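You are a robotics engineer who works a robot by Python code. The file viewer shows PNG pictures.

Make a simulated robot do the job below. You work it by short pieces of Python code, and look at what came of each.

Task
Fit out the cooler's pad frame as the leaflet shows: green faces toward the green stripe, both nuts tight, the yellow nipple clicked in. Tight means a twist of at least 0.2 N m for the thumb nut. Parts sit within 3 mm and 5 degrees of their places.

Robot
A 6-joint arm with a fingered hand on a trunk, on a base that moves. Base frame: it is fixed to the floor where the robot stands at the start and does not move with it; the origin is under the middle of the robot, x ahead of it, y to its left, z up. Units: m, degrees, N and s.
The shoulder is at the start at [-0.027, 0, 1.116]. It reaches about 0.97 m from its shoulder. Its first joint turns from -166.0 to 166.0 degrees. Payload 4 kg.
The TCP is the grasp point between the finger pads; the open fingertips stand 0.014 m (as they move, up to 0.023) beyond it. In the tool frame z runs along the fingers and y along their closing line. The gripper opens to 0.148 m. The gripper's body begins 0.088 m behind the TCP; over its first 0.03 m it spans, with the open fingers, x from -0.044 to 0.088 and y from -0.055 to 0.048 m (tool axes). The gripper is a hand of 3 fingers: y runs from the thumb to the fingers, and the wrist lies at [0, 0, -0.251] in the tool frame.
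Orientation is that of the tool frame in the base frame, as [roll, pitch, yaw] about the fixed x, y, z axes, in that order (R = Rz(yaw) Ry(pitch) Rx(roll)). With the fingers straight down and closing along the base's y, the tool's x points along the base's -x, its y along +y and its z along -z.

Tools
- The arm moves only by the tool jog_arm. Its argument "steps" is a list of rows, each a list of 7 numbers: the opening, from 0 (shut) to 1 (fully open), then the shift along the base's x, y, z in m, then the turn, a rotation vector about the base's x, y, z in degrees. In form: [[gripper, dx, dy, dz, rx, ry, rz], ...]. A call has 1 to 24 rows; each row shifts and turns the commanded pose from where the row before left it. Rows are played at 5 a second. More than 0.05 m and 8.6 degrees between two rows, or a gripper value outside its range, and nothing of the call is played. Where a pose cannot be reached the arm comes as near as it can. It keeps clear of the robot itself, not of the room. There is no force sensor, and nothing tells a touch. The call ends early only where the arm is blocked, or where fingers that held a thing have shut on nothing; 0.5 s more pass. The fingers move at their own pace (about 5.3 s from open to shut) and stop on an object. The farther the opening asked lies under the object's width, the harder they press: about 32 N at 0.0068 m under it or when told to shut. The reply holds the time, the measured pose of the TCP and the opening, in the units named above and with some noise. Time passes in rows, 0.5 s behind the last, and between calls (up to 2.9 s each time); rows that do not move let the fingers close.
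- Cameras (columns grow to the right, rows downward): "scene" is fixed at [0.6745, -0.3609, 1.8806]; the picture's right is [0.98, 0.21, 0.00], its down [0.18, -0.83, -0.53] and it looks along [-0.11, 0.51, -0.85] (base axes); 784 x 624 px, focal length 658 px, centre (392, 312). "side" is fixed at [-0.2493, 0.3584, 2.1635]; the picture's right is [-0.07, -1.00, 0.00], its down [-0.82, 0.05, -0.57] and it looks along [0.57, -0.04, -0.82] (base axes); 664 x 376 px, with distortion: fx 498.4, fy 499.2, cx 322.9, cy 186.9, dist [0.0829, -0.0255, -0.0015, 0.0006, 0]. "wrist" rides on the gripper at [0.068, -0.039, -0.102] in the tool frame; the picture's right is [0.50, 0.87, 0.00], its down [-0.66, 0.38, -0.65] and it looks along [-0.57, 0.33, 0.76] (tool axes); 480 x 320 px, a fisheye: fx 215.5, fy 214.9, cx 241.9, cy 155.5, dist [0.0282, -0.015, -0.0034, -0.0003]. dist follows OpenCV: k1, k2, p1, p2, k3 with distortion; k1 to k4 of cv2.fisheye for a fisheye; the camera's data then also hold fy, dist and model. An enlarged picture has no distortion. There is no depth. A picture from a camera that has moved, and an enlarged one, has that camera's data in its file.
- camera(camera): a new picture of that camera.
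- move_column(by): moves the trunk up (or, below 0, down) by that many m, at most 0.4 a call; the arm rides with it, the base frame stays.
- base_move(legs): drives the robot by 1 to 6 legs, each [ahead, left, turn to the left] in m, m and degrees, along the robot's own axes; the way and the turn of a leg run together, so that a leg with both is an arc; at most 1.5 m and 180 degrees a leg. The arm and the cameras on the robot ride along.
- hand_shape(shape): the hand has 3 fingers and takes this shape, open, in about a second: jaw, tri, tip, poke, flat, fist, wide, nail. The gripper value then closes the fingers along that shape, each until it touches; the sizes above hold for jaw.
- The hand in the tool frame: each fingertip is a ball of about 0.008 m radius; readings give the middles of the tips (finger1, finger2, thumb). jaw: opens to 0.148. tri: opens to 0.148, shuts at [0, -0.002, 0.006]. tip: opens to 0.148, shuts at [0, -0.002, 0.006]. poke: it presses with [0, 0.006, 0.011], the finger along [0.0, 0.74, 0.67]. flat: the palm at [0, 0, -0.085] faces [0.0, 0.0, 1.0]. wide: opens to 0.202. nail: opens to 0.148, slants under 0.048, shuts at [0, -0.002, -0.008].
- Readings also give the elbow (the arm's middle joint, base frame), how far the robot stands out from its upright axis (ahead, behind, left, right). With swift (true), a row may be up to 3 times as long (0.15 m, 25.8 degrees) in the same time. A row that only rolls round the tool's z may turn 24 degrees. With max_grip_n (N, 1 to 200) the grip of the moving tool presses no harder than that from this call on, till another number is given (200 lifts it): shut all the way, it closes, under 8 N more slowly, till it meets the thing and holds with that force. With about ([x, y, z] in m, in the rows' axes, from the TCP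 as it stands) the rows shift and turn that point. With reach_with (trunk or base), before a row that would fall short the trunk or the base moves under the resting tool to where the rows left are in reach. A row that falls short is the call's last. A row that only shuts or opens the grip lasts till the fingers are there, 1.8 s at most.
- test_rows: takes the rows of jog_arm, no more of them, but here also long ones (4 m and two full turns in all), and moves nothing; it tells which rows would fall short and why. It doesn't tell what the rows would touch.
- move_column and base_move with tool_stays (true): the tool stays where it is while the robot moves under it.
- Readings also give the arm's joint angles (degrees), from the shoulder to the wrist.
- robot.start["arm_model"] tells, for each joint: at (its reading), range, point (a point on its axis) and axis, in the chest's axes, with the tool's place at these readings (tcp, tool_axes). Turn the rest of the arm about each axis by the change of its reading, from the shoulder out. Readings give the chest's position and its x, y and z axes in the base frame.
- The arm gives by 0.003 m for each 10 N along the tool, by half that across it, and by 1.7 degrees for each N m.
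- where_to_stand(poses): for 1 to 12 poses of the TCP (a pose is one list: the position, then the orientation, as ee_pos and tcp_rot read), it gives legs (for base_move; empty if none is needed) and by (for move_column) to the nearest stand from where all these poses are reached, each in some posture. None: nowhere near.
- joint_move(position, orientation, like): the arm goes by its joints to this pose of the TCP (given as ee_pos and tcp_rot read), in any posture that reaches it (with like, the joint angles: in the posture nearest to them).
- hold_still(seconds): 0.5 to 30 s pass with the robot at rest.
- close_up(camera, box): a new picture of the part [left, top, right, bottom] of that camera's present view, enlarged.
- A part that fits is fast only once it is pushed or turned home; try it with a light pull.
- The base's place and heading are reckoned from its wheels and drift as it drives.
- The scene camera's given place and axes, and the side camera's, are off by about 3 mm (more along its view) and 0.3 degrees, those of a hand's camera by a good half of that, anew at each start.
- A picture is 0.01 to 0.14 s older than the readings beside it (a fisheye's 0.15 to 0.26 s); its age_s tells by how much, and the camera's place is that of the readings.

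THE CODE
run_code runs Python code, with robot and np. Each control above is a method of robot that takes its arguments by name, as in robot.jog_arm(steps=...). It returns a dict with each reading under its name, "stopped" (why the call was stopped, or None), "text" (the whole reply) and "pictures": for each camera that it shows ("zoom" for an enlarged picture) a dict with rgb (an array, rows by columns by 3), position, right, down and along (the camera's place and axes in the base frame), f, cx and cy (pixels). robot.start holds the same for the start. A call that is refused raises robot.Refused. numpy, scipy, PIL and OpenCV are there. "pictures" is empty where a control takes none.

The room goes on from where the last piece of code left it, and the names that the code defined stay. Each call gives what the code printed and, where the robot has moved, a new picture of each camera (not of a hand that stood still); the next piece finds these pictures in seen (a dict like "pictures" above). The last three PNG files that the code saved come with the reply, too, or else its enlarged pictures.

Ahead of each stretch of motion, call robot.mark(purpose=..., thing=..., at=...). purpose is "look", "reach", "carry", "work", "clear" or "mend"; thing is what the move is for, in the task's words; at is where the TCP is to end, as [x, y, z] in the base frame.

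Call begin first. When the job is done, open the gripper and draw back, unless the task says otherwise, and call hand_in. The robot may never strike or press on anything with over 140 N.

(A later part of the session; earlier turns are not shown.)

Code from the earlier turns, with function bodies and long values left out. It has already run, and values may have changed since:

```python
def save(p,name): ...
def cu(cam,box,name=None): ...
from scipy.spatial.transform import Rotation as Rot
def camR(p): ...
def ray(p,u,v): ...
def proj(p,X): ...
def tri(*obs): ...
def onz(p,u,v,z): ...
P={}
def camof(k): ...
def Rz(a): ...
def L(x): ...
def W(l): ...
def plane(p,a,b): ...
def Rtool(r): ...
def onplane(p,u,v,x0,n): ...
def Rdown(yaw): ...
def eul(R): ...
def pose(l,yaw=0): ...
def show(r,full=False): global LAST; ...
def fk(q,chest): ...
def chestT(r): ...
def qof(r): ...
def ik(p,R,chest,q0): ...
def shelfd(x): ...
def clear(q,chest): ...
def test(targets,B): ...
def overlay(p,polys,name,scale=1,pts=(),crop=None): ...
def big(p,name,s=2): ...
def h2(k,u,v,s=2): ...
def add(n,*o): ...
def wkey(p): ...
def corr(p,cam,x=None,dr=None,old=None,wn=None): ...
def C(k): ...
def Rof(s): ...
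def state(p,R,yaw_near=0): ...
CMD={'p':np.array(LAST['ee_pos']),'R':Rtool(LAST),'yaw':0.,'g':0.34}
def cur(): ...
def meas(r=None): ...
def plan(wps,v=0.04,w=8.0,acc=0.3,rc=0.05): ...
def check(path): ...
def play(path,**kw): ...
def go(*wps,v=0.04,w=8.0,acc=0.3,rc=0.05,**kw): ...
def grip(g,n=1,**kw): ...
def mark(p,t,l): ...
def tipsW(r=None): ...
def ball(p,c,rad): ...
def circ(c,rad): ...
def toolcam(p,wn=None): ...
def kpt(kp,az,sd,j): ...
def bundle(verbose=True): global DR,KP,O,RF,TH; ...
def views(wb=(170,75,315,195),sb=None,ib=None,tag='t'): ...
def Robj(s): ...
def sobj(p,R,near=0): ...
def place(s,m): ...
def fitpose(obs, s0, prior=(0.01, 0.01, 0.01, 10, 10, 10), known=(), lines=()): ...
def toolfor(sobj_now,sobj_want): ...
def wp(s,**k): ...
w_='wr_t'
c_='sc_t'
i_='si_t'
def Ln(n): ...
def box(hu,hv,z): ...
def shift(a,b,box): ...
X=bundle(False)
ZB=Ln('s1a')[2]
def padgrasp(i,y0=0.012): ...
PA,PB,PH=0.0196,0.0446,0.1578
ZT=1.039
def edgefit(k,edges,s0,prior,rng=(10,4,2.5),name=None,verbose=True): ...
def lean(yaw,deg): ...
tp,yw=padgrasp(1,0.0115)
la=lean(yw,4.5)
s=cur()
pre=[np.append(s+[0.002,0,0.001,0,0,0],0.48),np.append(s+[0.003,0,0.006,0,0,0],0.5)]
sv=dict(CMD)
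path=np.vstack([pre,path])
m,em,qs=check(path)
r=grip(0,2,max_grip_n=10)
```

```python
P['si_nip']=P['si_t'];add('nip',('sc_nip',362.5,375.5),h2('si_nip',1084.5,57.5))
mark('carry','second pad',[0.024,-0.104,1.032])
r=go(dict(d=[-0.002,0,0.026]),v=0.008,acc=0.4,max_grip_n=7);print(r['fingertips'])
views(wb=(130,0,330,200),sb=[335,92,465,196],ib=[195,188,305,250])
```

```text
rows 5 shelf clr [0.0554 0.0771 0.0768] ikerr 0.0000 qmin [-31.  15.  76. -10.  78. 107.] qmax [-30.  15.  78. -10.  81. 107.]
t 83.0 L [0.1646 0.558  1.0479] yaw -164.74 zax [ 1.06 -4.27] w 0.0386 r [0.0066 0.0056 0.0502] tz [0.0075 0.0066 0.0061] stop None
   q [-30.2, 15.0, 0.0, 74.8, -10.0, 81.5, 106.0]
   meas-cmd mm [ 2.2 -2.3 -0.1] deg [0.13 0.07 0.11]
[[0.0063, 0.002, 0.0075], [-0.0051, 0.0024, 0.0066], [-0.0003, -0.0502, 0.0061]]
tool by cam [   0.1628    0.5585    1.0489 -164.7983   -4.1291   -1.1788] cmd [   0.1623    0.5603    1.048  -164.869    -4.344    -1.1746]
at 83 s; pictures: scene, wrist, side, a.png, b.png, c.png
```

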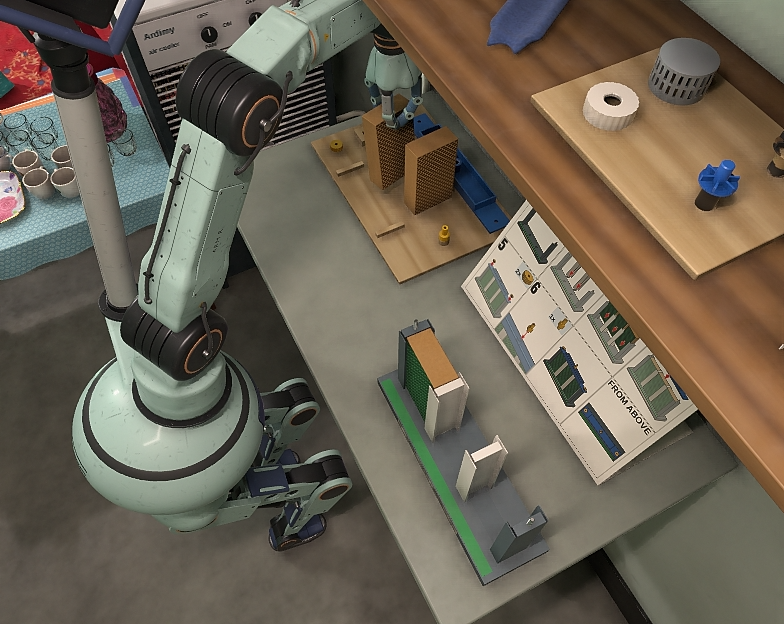

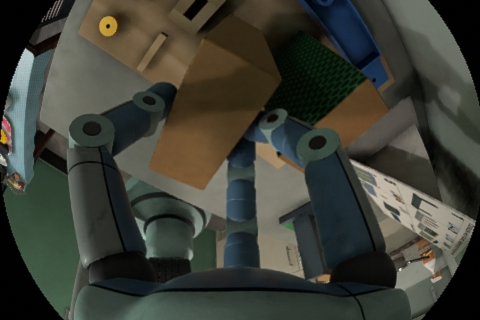

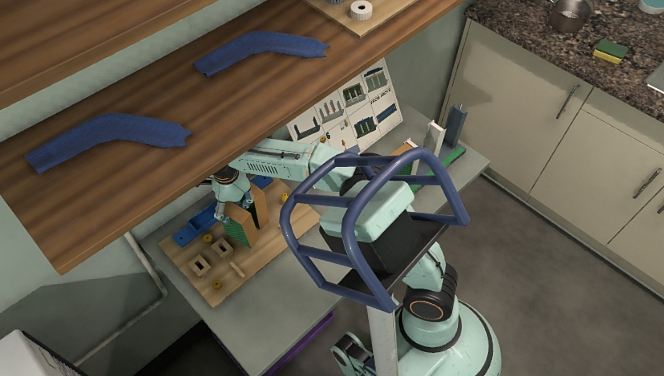

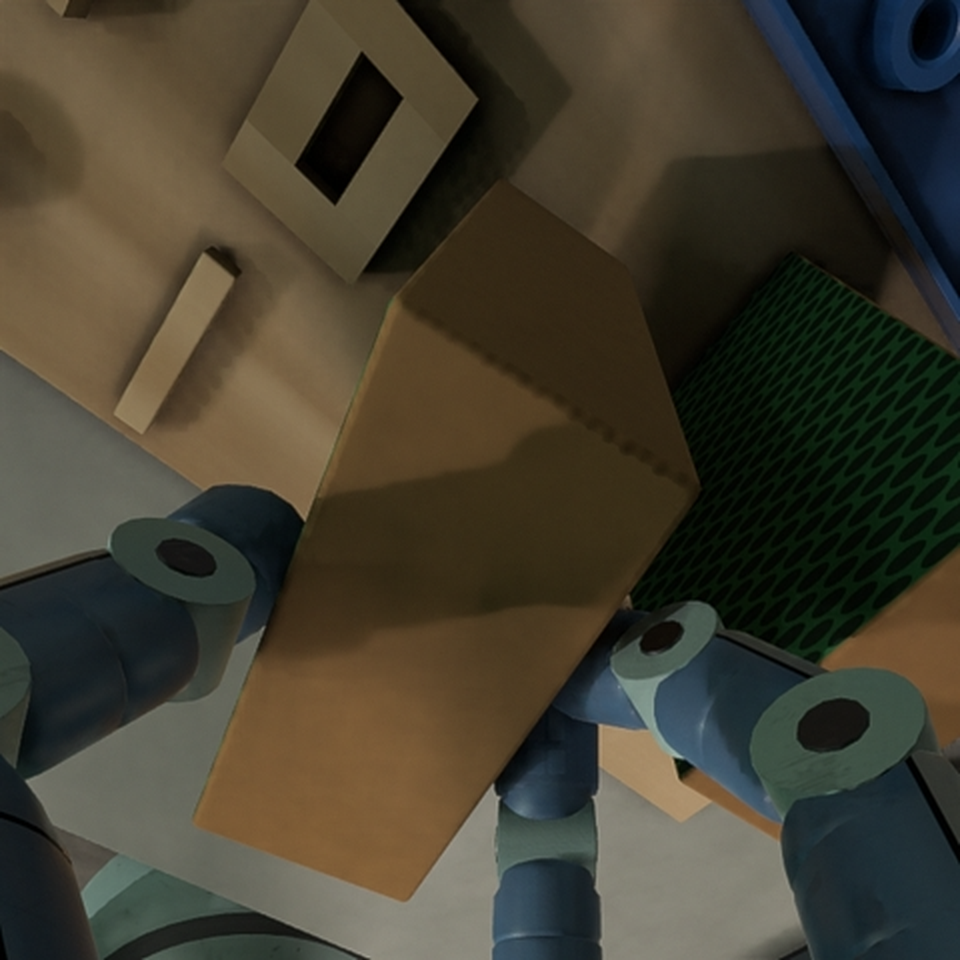

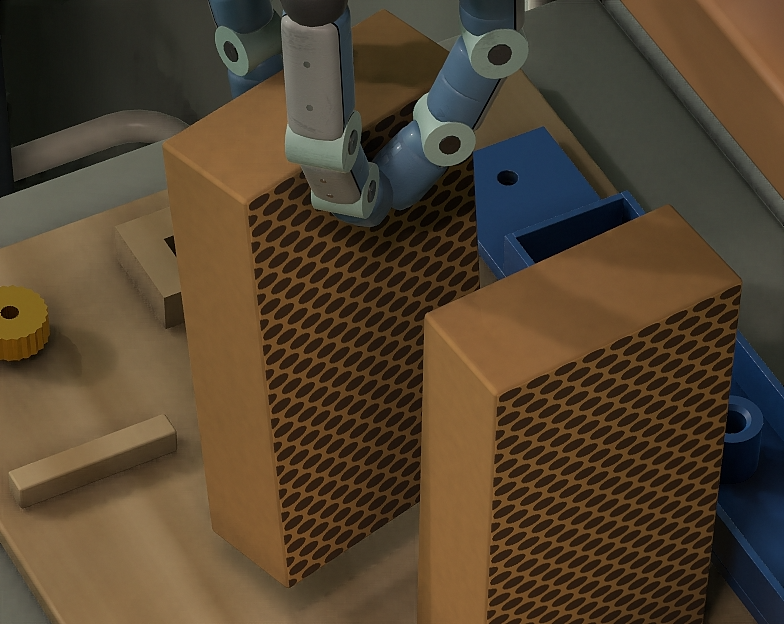

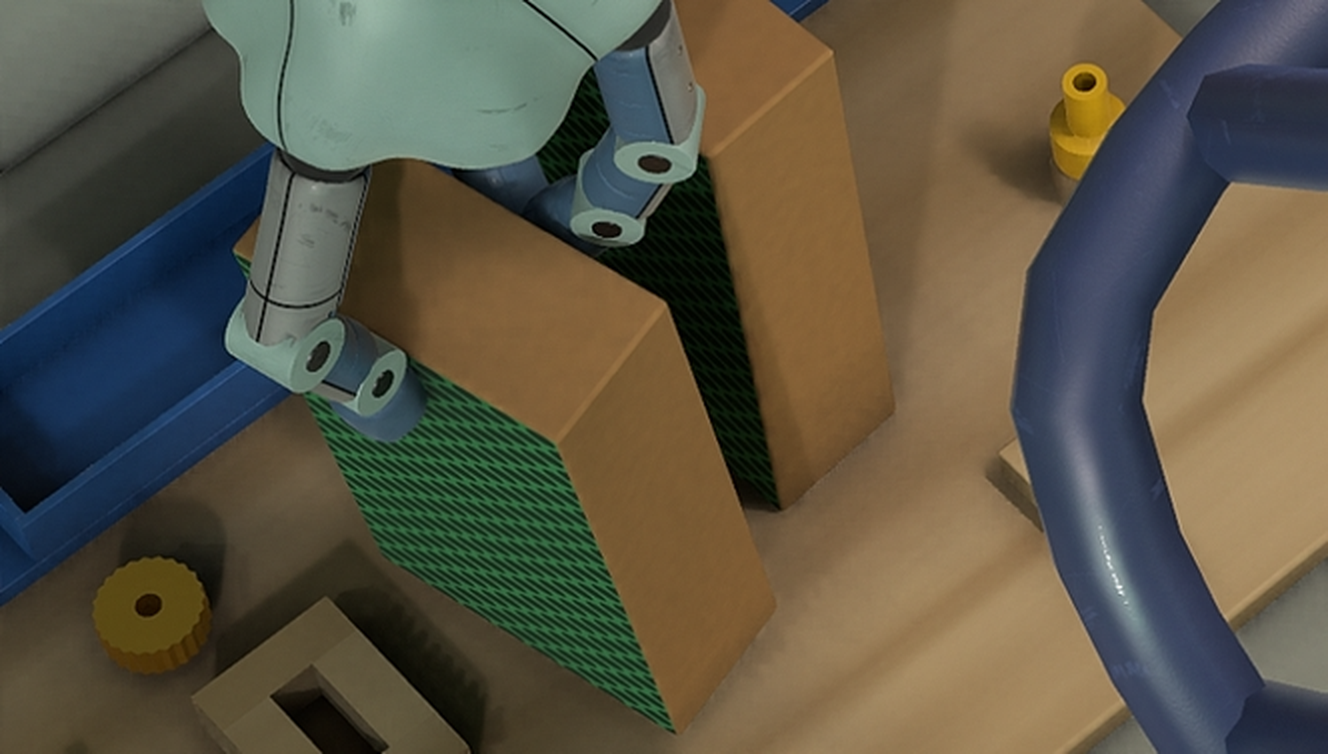

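```python
sP=fitpose([((-PA,PB,PH),h2(w_,393,293)),((PA,PB,PH),h2(w_,701,487)),((PA,-PB,PH),h2(w_,407,903)),((-PA,-PB,PH),h2(w_,193,824)),((-PA,PB,0),h2(w_,498,179)),((PA,PB,0),h2(w_,626,264)),
((-PA,-PB,PH),(c_,164,143)),((PA,-PB,PH),(c_,247,204)),((-PA,PB,PH),(c_,385,10)),((-PA,-PB,0),(c_,213,531)),((PA,-PB,0),(c_,288,588)),
((-PA,-PB,PH),h2(i_,557,444)),((PA,-PB,PH),h2(i_,667,301)),((-PA,-PB,0),h2(i_,678,736)),((PA,-PB,0),h2(i_,776,606))],[0.16,0.569,0.895,-75,-4,-1])
t=toolfor(sP,[0.0,-0.104,ZT+0.009,0,0,-2.6]);print(t,'wrist',L(W(t[:3])-0.251*Rof(t)[:,2]))
path=plan([dict(l=[0.04,0.535,1.05],yaw=-158),dict(l=[-0.05,0.25,1.18],yaw=-102,a=-1,b=t[5]),dict(l=[-0.04,-0.09,1.22],yaw=t[3],a=t[4]),dict(l=[t[0],t[1],1.22]),wp(t)],v=0.044,acc=0.22,rc=[0.05,0.08,0.04,0.015]);print(np.round(path[:,:4],3));m,em,qs=check(path)
```

```text
pose [  0.1629   0.5698   0.8965 -74.4251  -4.6768  -2.0292] sd [0.0002 0.0002 0.0002 0.1335 0.0793 0.0718] 
 wn [ 1.2407  0.451  -1.2844] [-0.0409 -0.0172 -0.0189] 
 res [ 0.5  0.2  0.2 -1.2  0.1 -0.7 -0.3  0.1  0.  -0.7 -0.   1.8 -0.6  1.1  0.4 -0.1 -0.4 -1.2 -0.2 -1.8  1.2  0.4  0.4 -0.8  0.3  0.9  0.5  0.3  0.5
  0.5]
[  0.0155  -0.1052   1.199  -90.4315  -0.7333  -2.05  ] wrist [ 0.0066 -0.102   1.4498]
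[[   0.153    0.558    1.048 -164.341]
 [   0.134    0.554    1.048 -163.286]
 [   0.106    0.549    1.049 -161.703]
 [   0.069    0.539    1.051 -159.222]
 [   0.036    0.513    1.06  -153.674]
 [   0.021    0.476    1.077 -146.315]
 [   0.009    0.437    1.095 -138.819]
 [  -0.003    0.399    1.112 -131.323]
 [  -0.015    0.361    1.129 -123.827]
 [  -0.027    0.323    1.147 -116.331]
 [  -0.038    0.284    1.163 -109.492]
 [  -0.044    0.243    1.176 -104.246]
 [  -0.048    0.2      1.185 -100.72 ]
 [  -0.047    0.157    1.191  -98.838]
 [  -0.046    0.114    1.196  -97.364]
 [  -0.045    0.07     1.201  -95.89 ]
 [  -0.043    0.027    1.206  -94.417]
 [  -0.042   -0.016    1.211  -92.943]
 [  -0.04    -0.059    1.216  -91.475]
 [  -0.023   -0.092    1.22   -90.505]
 [   0.004   -0.102    1.22   -90.432]
 [   0.016   -0.105    1.209  -90.432]
 [   0.016   -0.105    1.199  -90.432]]
rows 23 shelf clr [0.0552 0.0635 0.0633] ikerr 0.0000 qmin [-35. -27.  27. -11.  76. -61.] qmax [ 66.  31. 108.  13. 116. 107.]
at 83 s; pictures: none, as the robot has not moved
```

```python
def rowsof(path):
    rows=[];p,R=CMD['p'],CMD['R']
    for s in path:
        p2,R2=W(s[:3]),Rof(s);rows.append([float(s[6])]+list(map(float,p2-p))+list(map(float,Rot.from_matrix(R2@R.T).as_rotvec(degrees=True))));p,R=p2,R2
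    return rows
path=plan([dict(l=[0.04,0.535,1.05],yaw=-158),dict(l=[-0.05,0.25,1.18],yaw=-102,a=-1,b=t[5]),dict(l=[-0.035,-0.07,1.211],yaw=t[3],a=t[4]),dict(l=[t[0],t[1],1.209]),wp(t)],v=0.042,acc=0.22,rc=[0.05,0.08,0.04,0.015]);m,em,qs=check(path)
tx=robot.test_rows(steps=rowsof(path))['text'];print(tx)
assert 'every row is in reach' in tx
r=play(path);print(r['fingertips'],r['stands out'])
views(wb=(130,0,330,200),sb=[465,420,595,524])
P['sc_u']=cu('scene',[465,370,595,474],'c.png')
```

```text
rows 24 shelf clr [0.0552 0.0626 0.0624] ikerr 0.0000 qmin [-35. -27.  30. -11.  76. -60.] qmax [ 64.  29. 108.  13. 113. 107.]
every row is in reach
fingertips at the last pose, as now bent (base frame): [[0.778, -0.071, 1.193], [0.785, -0.08, 1.194], [0.74, -0.108, 1.192]]
t 88.3 L [ 0.0154 -0.1062  1.1991] yaw -90.13 zax [ 1.9 -0.4] w 0.0387 r [0.0062 0.0056 0.0502] tz [0.0059 0.0066 0.0061] stop None
   q [61.7, 29.7, 0.0, 30.9, 12.4, 112.2, -56.2]
   meas-cmd mm [-0.1 -0.9  0.1] deg [0.29 0.33 0.15]
[[0.0058, 0.0022, 0.0059], [-0.0051, 0.0024, 0.0066], [-0.0003, -0.0502, 0.0061]] [0.352, 0.316, 0.33, 0.496]
tool by cam [  0.0155  -0.1055   1.1992 -90.1823  -0.5148  -1.9202] cmd [  0.0155  -0.1052   1.199  -90.4315  -0.7333  -2.05  ]
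at 88 s; pictures: scene, wrist, side, a.png, b.png, c.png
```

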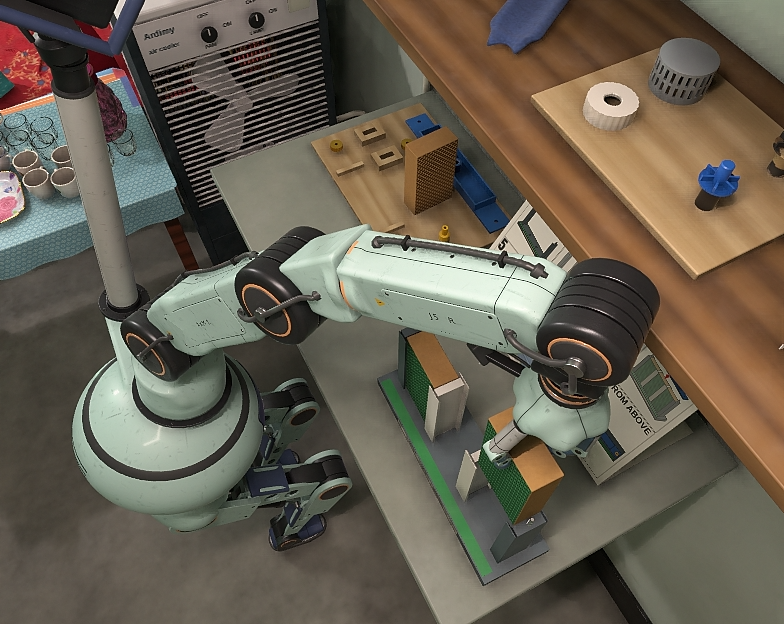

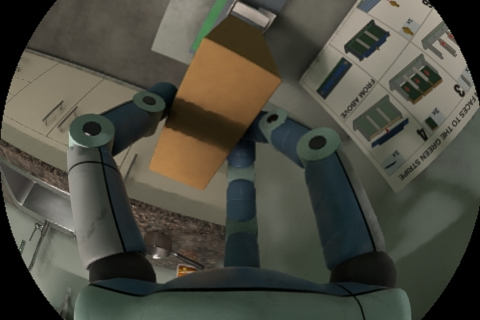

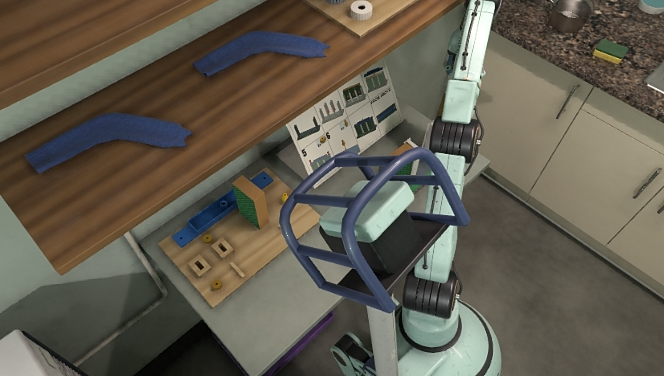

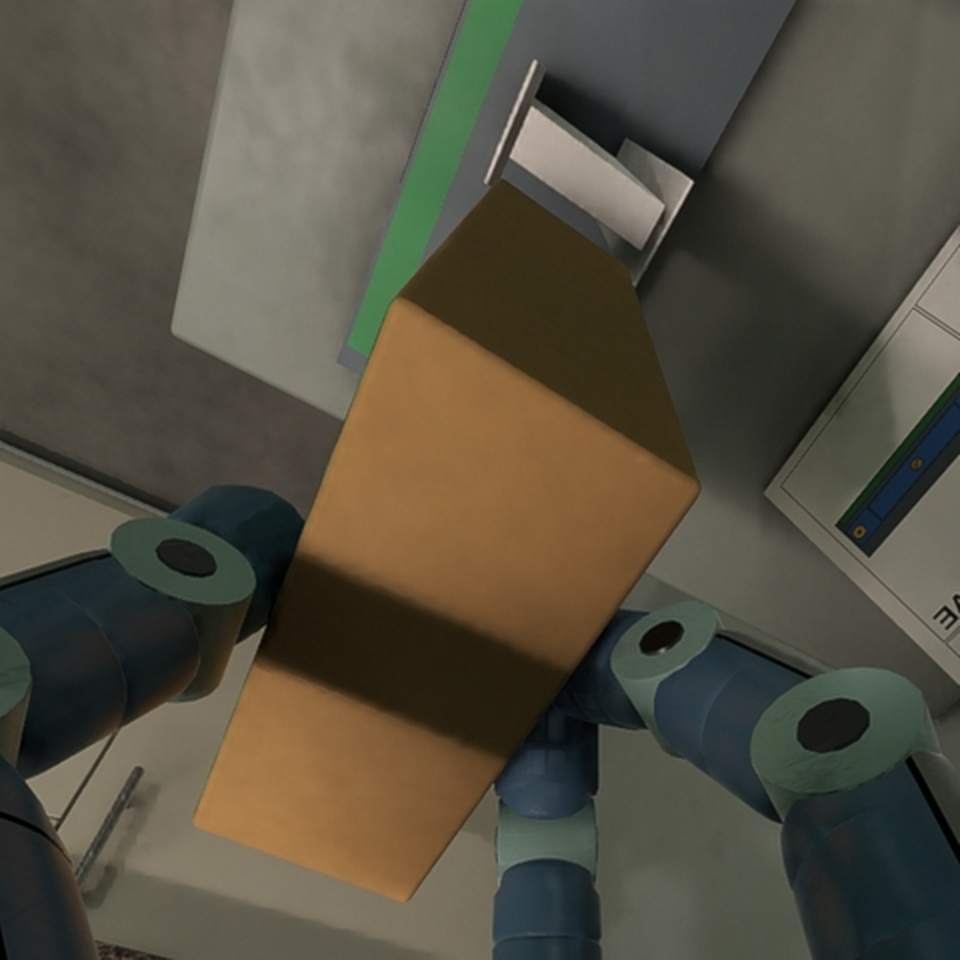

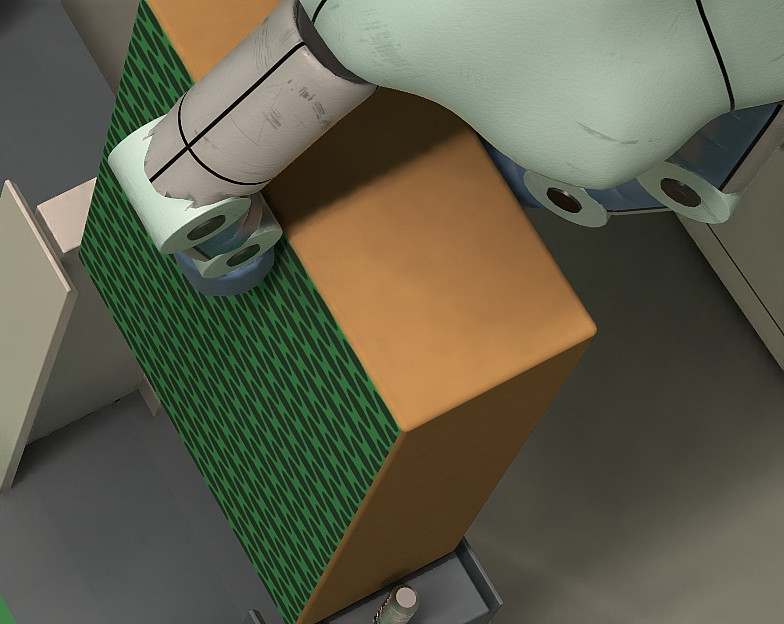

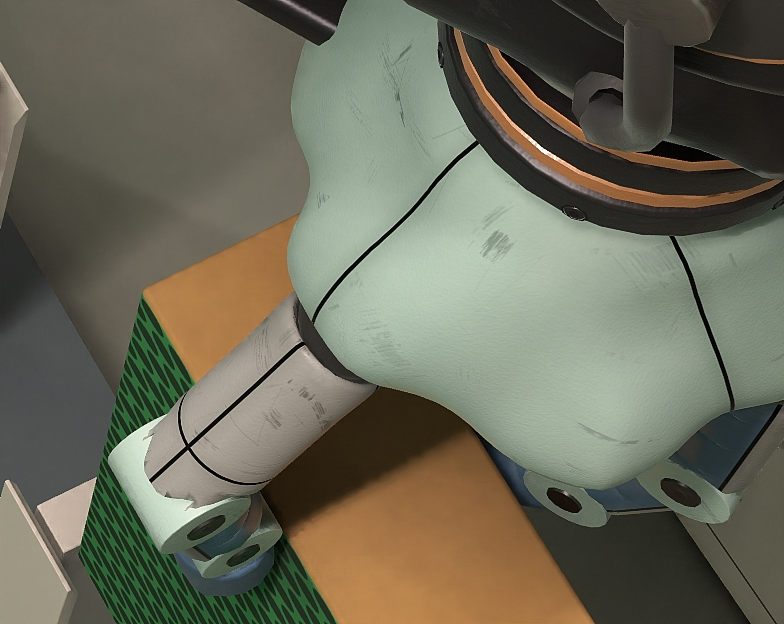

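```python
ZD=ZB+0.1597
d1=L(onz(C(c_),37,207,ZD));d2=L(onz(C(c_),7,180,ZD));print(d1,d2)
kn=[(Ln('bNR'),h2(w_,338,361)),(d1,h2(w_,532,104)),(d2,h2(w_,534,60)),(d1+[0.0417,-0.0119,0],h2(w_,641,250))]
sP=fitpose([((-PA,PB,PH),h2(w_,394,294)),((PA,PB,PH),h2(w_,701,487)),((PA,-PB,PH),h2(w_,407,903)),((-PA,-PB,PH),h2(w_,193,824)),((-PA,PB,0),h2(w_,500,179)),((PA,PB,0),h2(w_,627,265)),
((-PA,-PB,PH),(c_,404,434)),((PA,-PB,PH),(c_,598,331)),((-PA,PB,PH),('sc_u',143,289)),((PA,-PB,0),(c_,457,548)),((-PA,PB,0),(c_,79,255))],[0,-0.104,1.048,0,0,-2.6],known=kn)
P['sc_u']=cu('scene',[465,440,595,544]);overlay(C('sc_u'),[(place(sP,box(PA,PB,0)),'red')],'a.png')
```

```text
[-0.0209 -0.0464  1.0378] [-0.0238 -0.0381  1.0378]
pose [-0.0012 -0.107   1.0493  0.0774  0.3526 -2.7119] sd [0.0002 0.0002 0.0005 0.1063 0.0652 0.0716] 
 wn [ 2.3402 -1.1761  0.665 ] [-0.0485  0.0425 -0.0699] 
 res [ 0.1  1.2  0.1  0.3 -0.  -0.5 -0.   0.1  0.2 -0.7  0.6  1.5 -0.2 -2.4  0.3 -0.4 -1.4  2.3 -0.5  0.4 -0.6 -0.4 -1.1 -0.6 -0.7  0.3  1.2 -0.8 -0.8
 -0. ]
at 88 s; pictures: a.png
```

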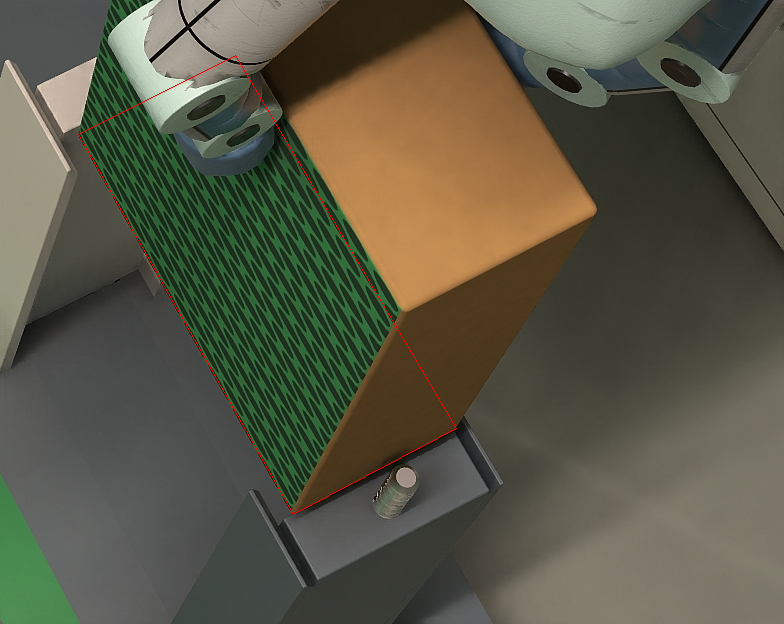

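```python
want=np.array([-0.0003,-0.1043,ZT+0.003,0,0,-2.6])
t=toolfor(sP,want);r=go(wp(t),v=0.004,acc=0.5)
views(wb=(130,0,330,200),sb=[465,440,595,544])
overlay(C(c_),[(place(want,box(PA,PB,0)),'red')],'c.png',3,crop=(690,1200,1560,1800))
```

```text
rows 4 shelf clr [0.0845 0.0778 0.0644] ikerr 0.0000 qmin [ 61.  26.  35.  12. 107. -56.] qmax [ 62.  28.  39.  12. 110. -56.]
t 89.7 L [ 0.0172 -0.1043  1.1912] yaw -90.10 zax [ 2.2 -1.1] w 0.0387 r [0.0062 0.0056 0.0502] tz [0.0059 0.0066 0.0061] stop None
   q [61.1, 26.8, 0.0, 37.2, 11.9, 108.0, -56.5]
   meas-cmd mm [ 0.5 -2.6 -0.4] deg [ 0.39 -0.02 -0.26]
tool by cam [  0.0181  -0.1041   1.193  -90.253   -1.2418  -2.1863] cmd [  0.0168  -0.1017   1.1916 -90.5099  -1.085   -1.9365]
at 90 s; pictures: scene, wrist, side, a.png, b.png, c.png
```

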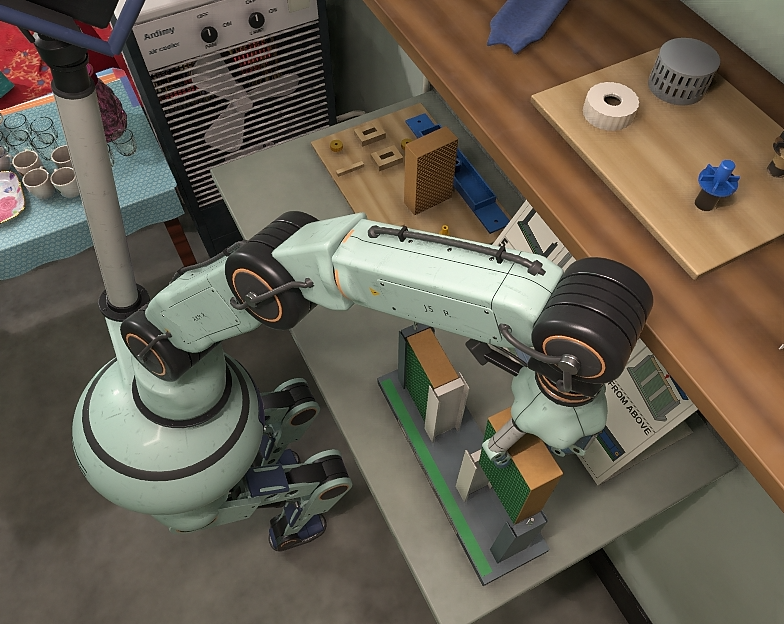

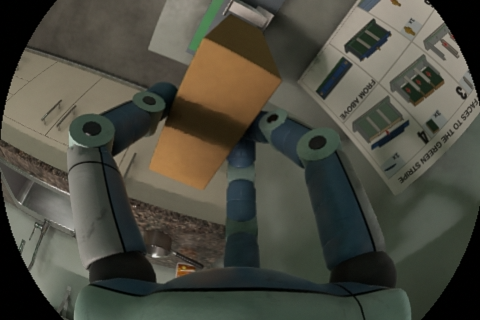

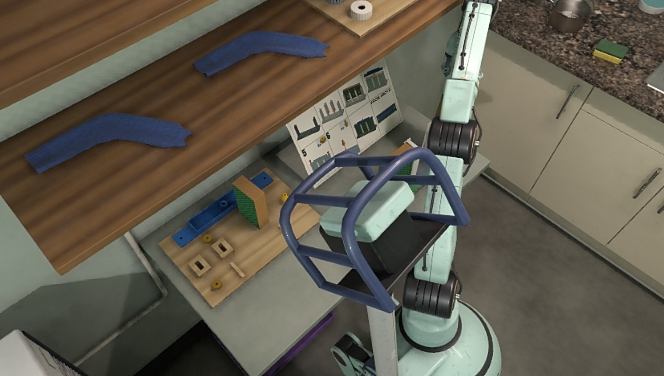

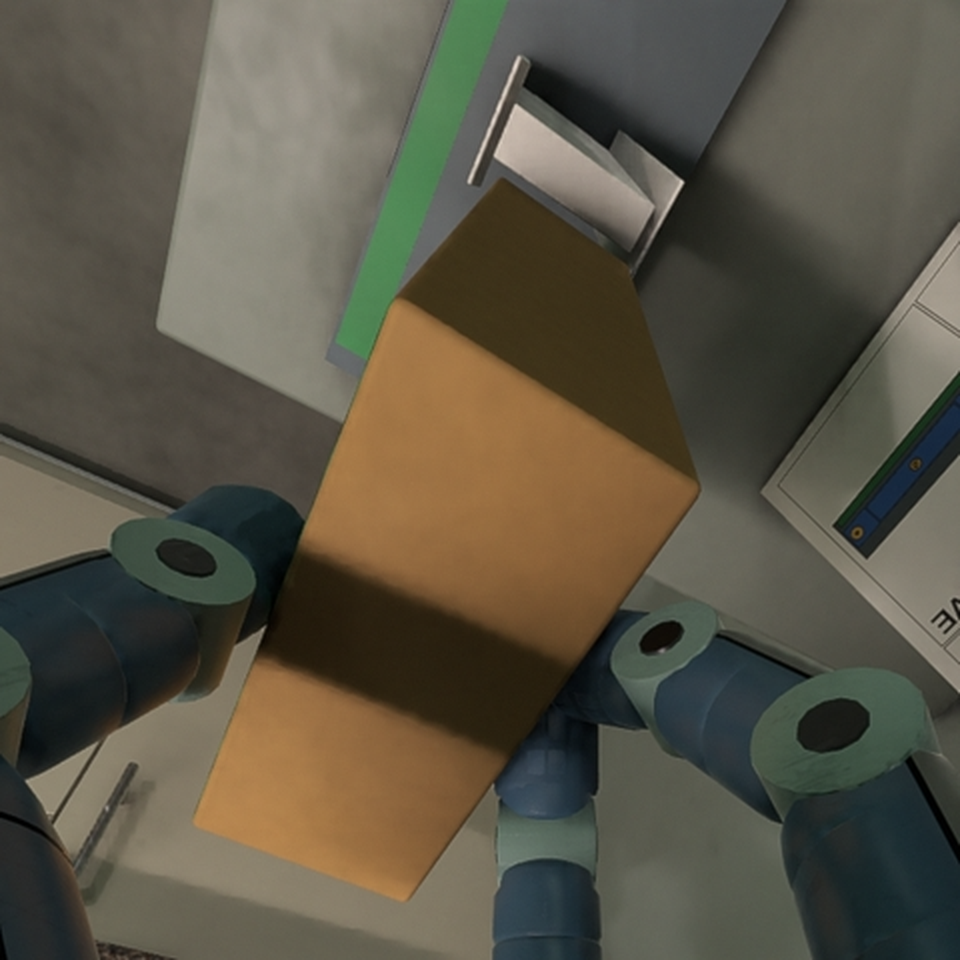

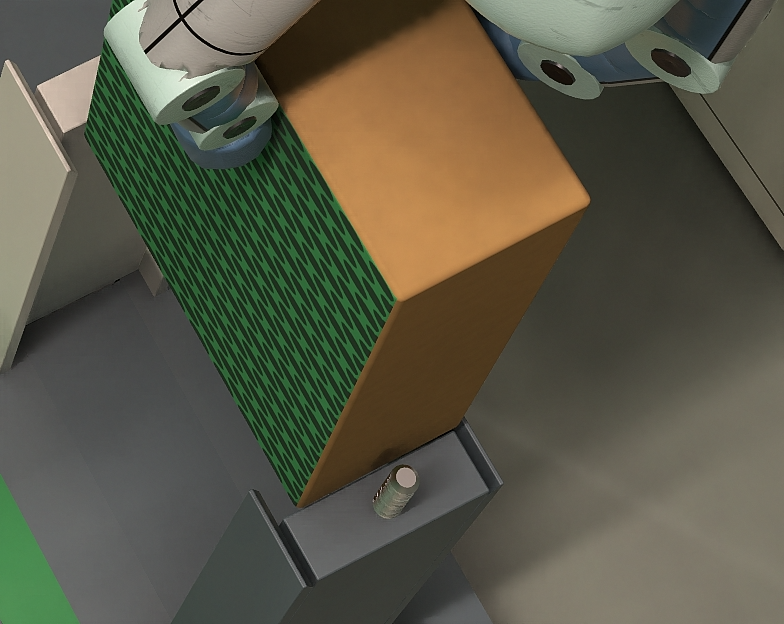

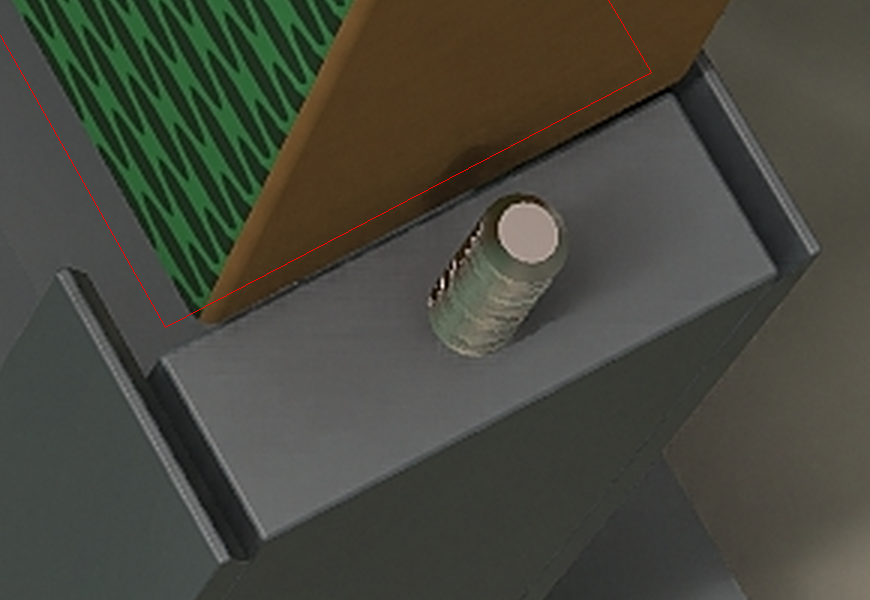

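```python
def padfoot(k,px,z): return L(onz(C(k),*px,z))-[-PA,-PB,0]
z0=ZT+0.003-0.0009
e=padfoot(c_,(299.5,508.5),z0);print(e,L(onz(C(c_),458,427,ZT+0.0039))-[PA,-PB,0])
a0=P[c_]
r=go(dict(d=[-0.0018,0.001,-0.0008]),v=0.003,acc=0.5)
views(wb=(130,0,330,200),sb=[465,440,595,544])
sh=shift(a0,P[c_],(283,440,335,480));e=padfoot(c_,(299.5+sh[0],508.5+sh[1]),z0-0.0008);print(sh,e)
overlay(C(c_),[(place(want-[0,0,0.0008,0,0,0],box(PA,PB,0)),'red')],'c.png',3,crop=(690,1200,1560,1800))
if abs(e[0])<0.0013 and abs(e[1]+0.1043)<0.0008:
    r=go(dict(d=[0.0005,0,-0.018]),v=0.004,acc=0.5);print(r['stands out'])
    views(wb=(130,0,330,200),sb=[465,440,595,544])
```

```text
[ 0.0025 -0.1056  1.0411] [ 0.0015 -0.1059  1.0429]
rows 2 shelf clr [0.0851 0.0783 0.0653] ikerr 0.0000 qmin [ 61.  25.  39.  12. 107. -57.] qmax [ 61.  26.  40.  12. 107. -57.]
t 90.4 L [ 0.0154 -0.1008  1.1916] yaw -90.10 zax [ 2.2 -1.1] w 0.0387 r [0.0062 0.0056 0.0502] tz [0.0059 0.0066 0.0061] stop None
   q [61.3, 25.9, 0.0, 38.9, 11.9, 107.2, -56.8]
   meas-cmd mm [ 0.4 -0.2  0.8] deg [ 0.39 -0.02 -0.26]
tool by cam [  0.0159  -0.1022   1.1906 -90.1722  -1.1007  -2.2034] cmd [  0.015   -0.1007   1.1908 -90.5099  -1.085   -1.9365]
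[ -9.08 -11.69   0.95] [ 0.0023 -0.1026  1.0403]
at 90 s; pictures: scene, wrist, side, a.png, b.png, c.png
```

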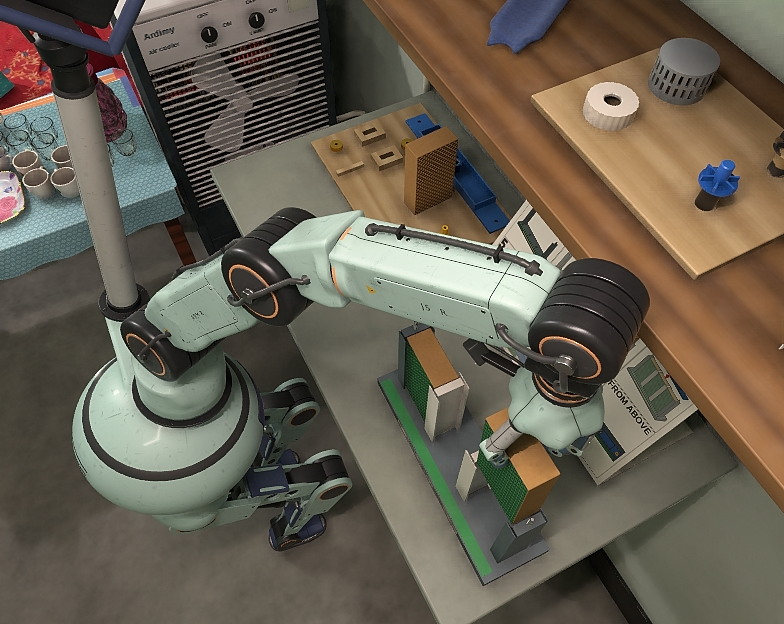

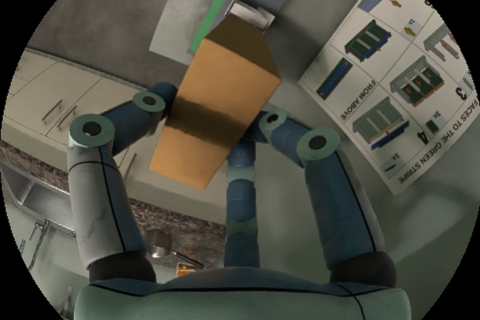

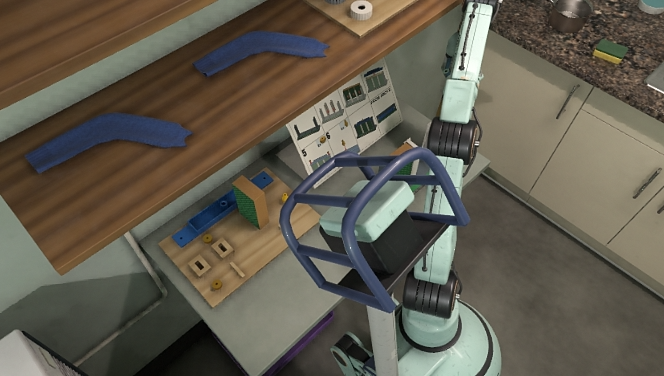

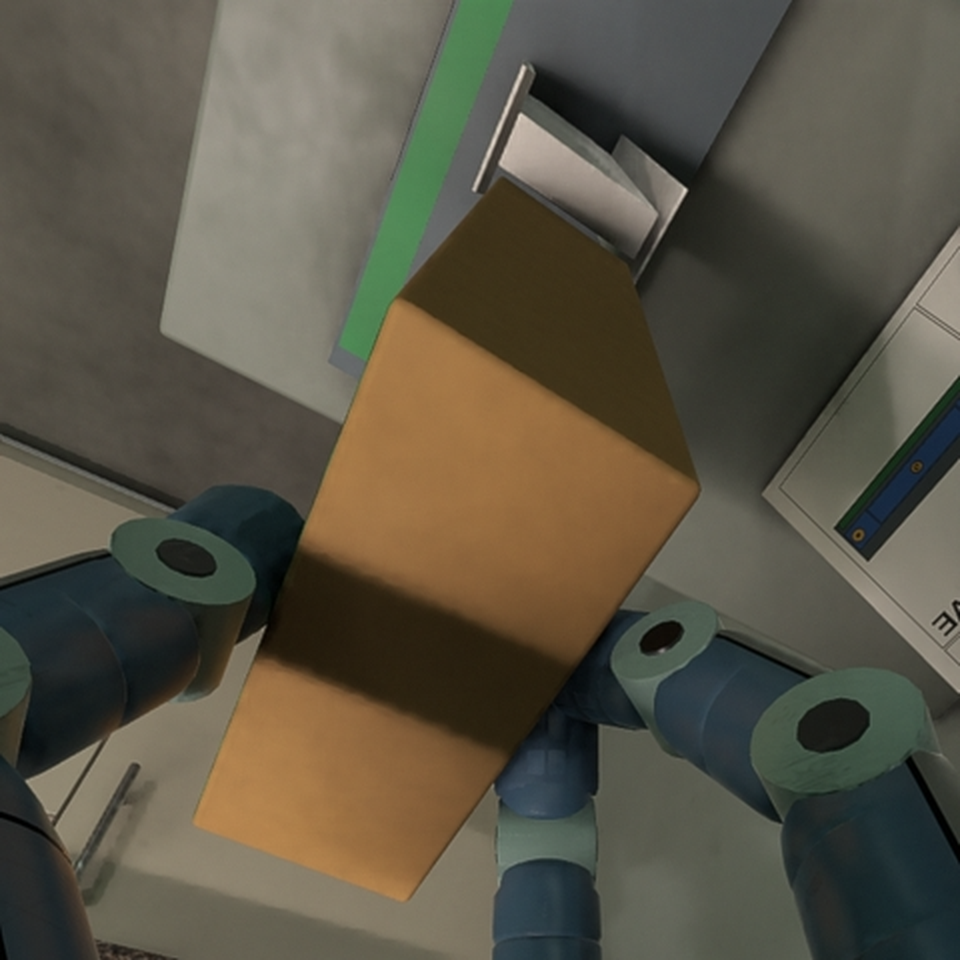

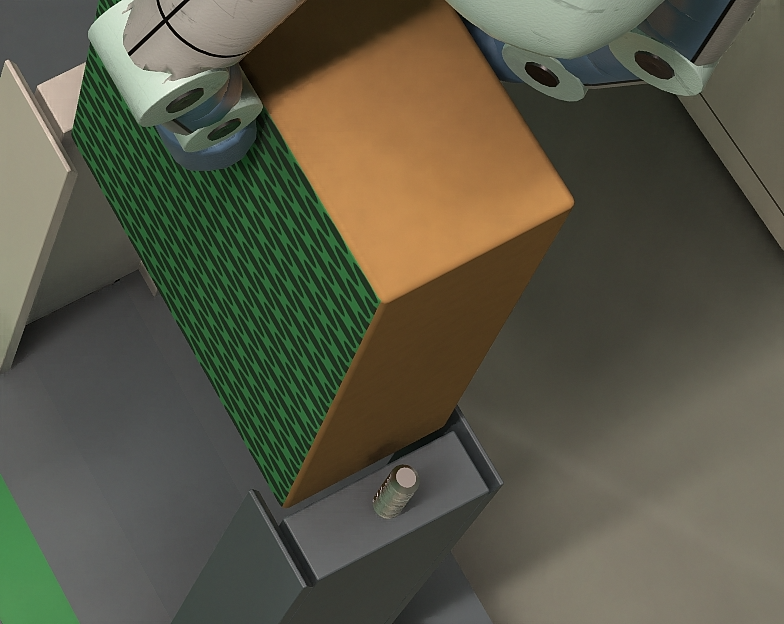

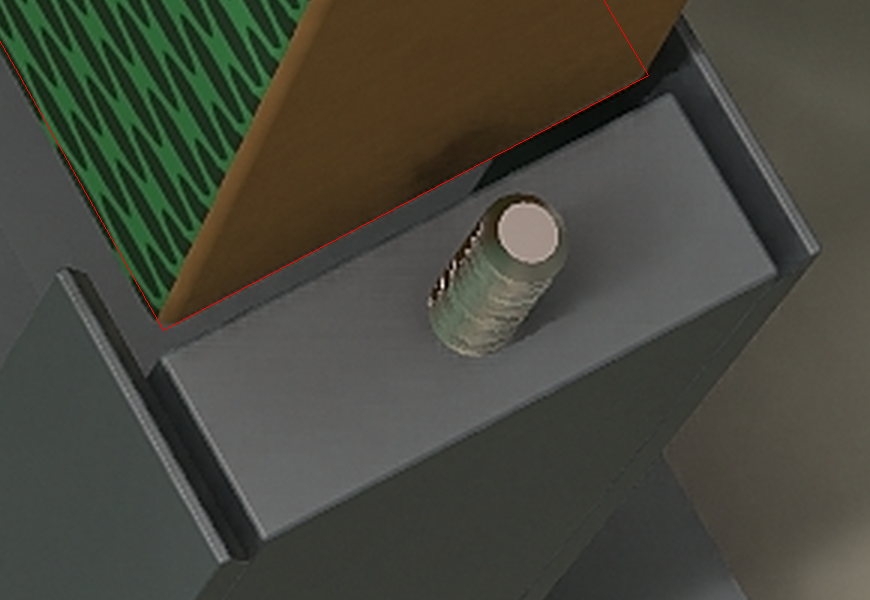

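```python
w0=P[w_]
r=go(dict(d=[0.0005,0,-0.016]),v=0.004,acc=0.5,max_grip_n=5)
w1=cu('wrist',[130,0,330,200]);sh=shift(w0,w1,(320,215,370,265));print(sh)
assert np.abs(sh[:2]).max()<3 and abs(meas()[2]-cur()[2])<0.0025
r=go(dict(d=[0.0038,0,-0.028]),dict(d=[0.001,0,-0.035]),v=0.01,acc=0.4,rc=0.01);print(r['fingertips'],r['stands out'])
views(wb=(130,0,330,200),sb=[460,440,590,544])
```

```text
rows 6 shelf clr [0.0812 0.0718 0.0662] ikerr 0.0000 qmin [ 61.  24.  41.  11. 103. -57.] qmax [ 61.  25.  46.  12. 106. -57.]
t 91.9 L [ 0.0167 -0.102   1.1747] yaw -90.11 zax [ 2.2 -1. ] w 0.0387 r [0.0074 0.0055 0.0502] tz [0.0067 0.0068 0.0061] stop None
   q [60.9, 24.1, 0.0, 45.0, 11.6, 103.1, -57.4]
   meas-cmd mm [ 1.3 -1.3 -0.1] deg [ 0.38  0.08 -0.26]
[-0.31 -1.45  0.97]
rows 8 shelf clr [0.0751 0.0634 0.0634] ikerr 0.0000 qmin [ 59.  20.  47.  11.  90. -58.] qmax [ 61.  23.  61.  11. 102. -57.]
t 93.7 L [ 0.0221 -0.1021  1.1126] yaw -90.10 zax [ 2.1 -1.1] w 0.0389 r [0.0074 0.0055 0.0502] tz [0.0067 0.0068 0.0061] stop None
   q [59.2, 20.9, 0.0, 60.5, 11.0, 90.7, -58.2]
   meas-cmd mm [ 1.8 -1.4  0.8] deg [ 0.39 -0.02 -0.16]
[[0.0073, 0.0014, 0.0067], [-0.005, 0.0022, 0.0068], [-0.0003, -0.0502, 0.0061]] [0.356, 0.316, 0.33, 0.489]
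tool by cam [  0.0207  -0.1019   1.1136 -90.146   -1.1851  -2.0559] cmd [  0.0203  -0.1007   1.1118 -90.5099  -1.085   -1.9365]
at 94 s; pictures: scene, wrist, side, a.png, b.png
```

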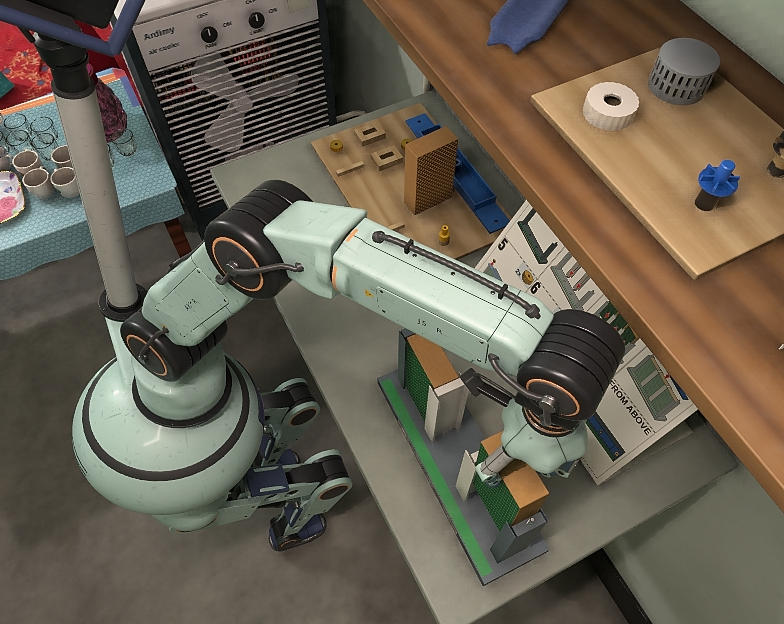

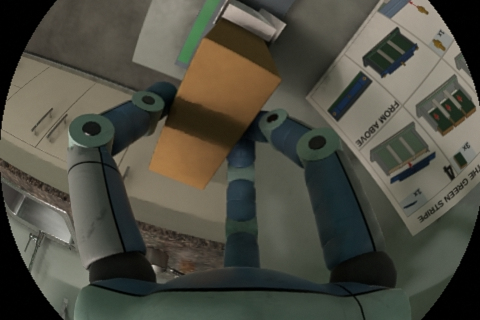

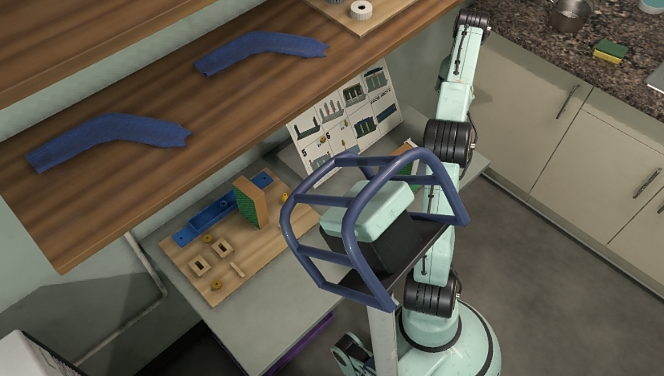

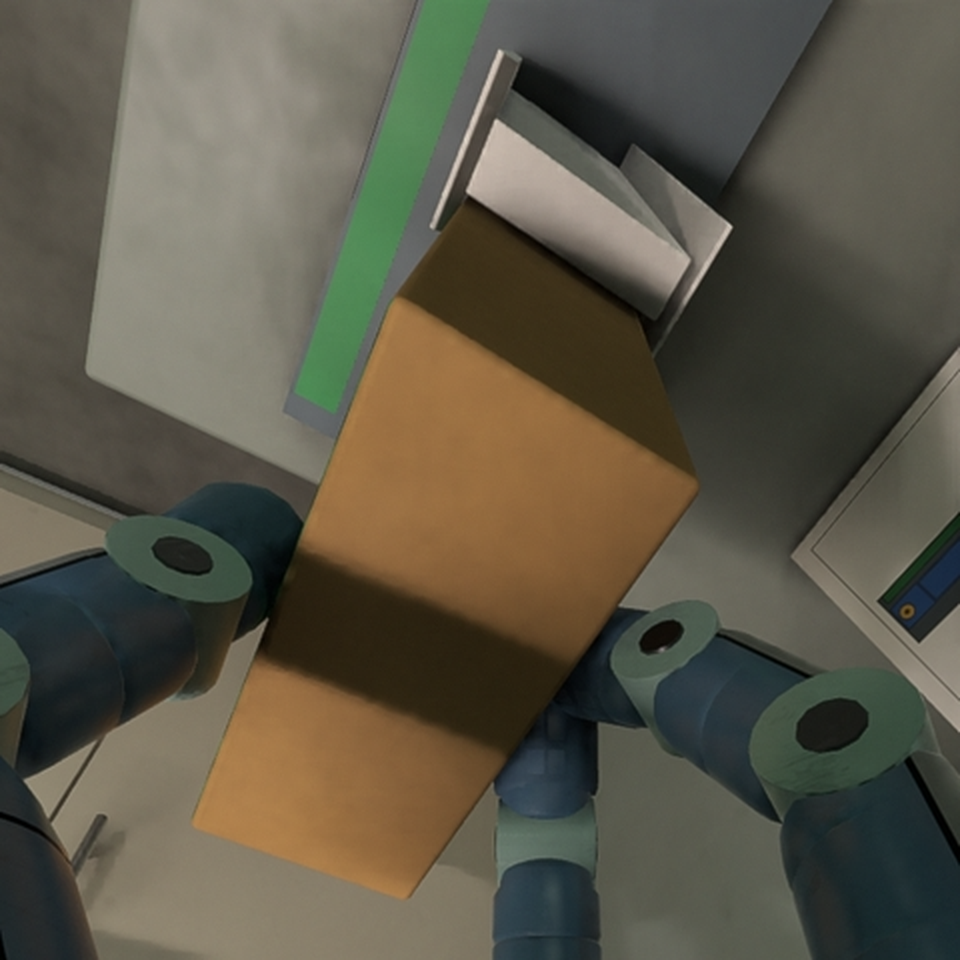

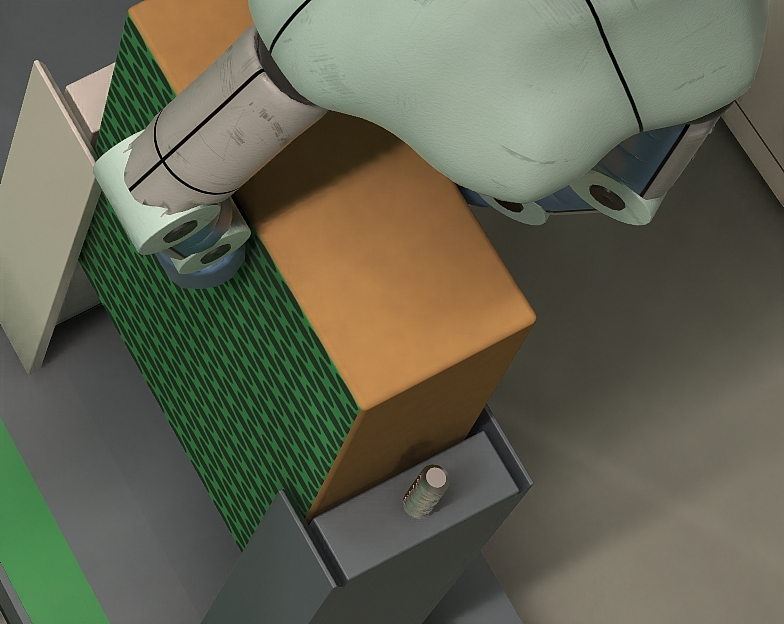

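```python
tc=np.mean([L(onz(C(c_),*px,0.9622+PH)) for px in [(363,412),(537,321)]],0);print(tc)
r=go(dict(d=[float(np.clip(-tc[0],0,0.004))*0.9,0,-0.035]),dict(d=[0.0003,0,-0.0505]),v=0.012,acc=0.25,rc=0.01);print(r['fingertips'])
P['sc_t']=cu('scene',[450,440,580,544])
overlay(C('sc_t'),[(place([0,-0.104,ZB,0,0,0],box(PA,PB,PH)),'red')],'c.png')
mark('clear','second pad',[0.02,-0.1,1.09])
r=grip(0.65,1);print(r['fingertips'])
views(wb=(130,0,350,220),sb=[450,440,580,544])
```

```text
[-0.0035 -0.1483  1.12  ]
rows 11 shelf clr [0.0762 0.0647 0.0646] ikerr 0.0000 qmin [ 57.  20.  62.  11.  76. -59.] qmax [ 59.  20.  75.  11.  90. -58.]
t 96.4 L [ 0.0257 -0.1021  1.0291] yaw -90.10 zax [ 2.1 -1.2] w 0.0391 r [0.0067 0.0055 0.0513] tz [0.0076 0.0068 0.0062] stop None
   q [57.2, 20.8, 0.0, 74.3, 10.8, 76.8, -58.8]
   meas-cmd mm [ 1.9 -1.4  2.8] deg [ 0.39 -0.12 -0.16]
[[0.0064, 0.0019, 0.0076], [-0.005, 0.0022, 0.0068], [0.0, -0.0513, 0.0062]]
t 97.5 L [ 0.024  -0.1034  1.0269] yaw -90.21 zax [ 2.2  -1.01] w 0.0959 r [0.0558 0.0556 0.0558] tz [0.0058 0.0065 0.0063] stop None
   q [57.3, 20.8, 0.0, 74.6, 11.1, 76.5, -59.0]
   meas-cmd mm [ 0.3 -2.7  0.6] deg [ 0.28  0.08 -0.26]
[[0.0486, 0.0275, 0.0058], [-0.048, 0.028, 0.0065], [0.0003, -0.0558, 0.0063]]
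tool by cam [  0.0235  -0.1039   1.0269 -90.2414  -1.1257  -2.2408] cmd [  0.0238  -0.1007   1.0263 -90.5099  -1.085   -1.9365]
at 98 s; pictures: scene, wrist, side, c.png, a.png, b.png
```

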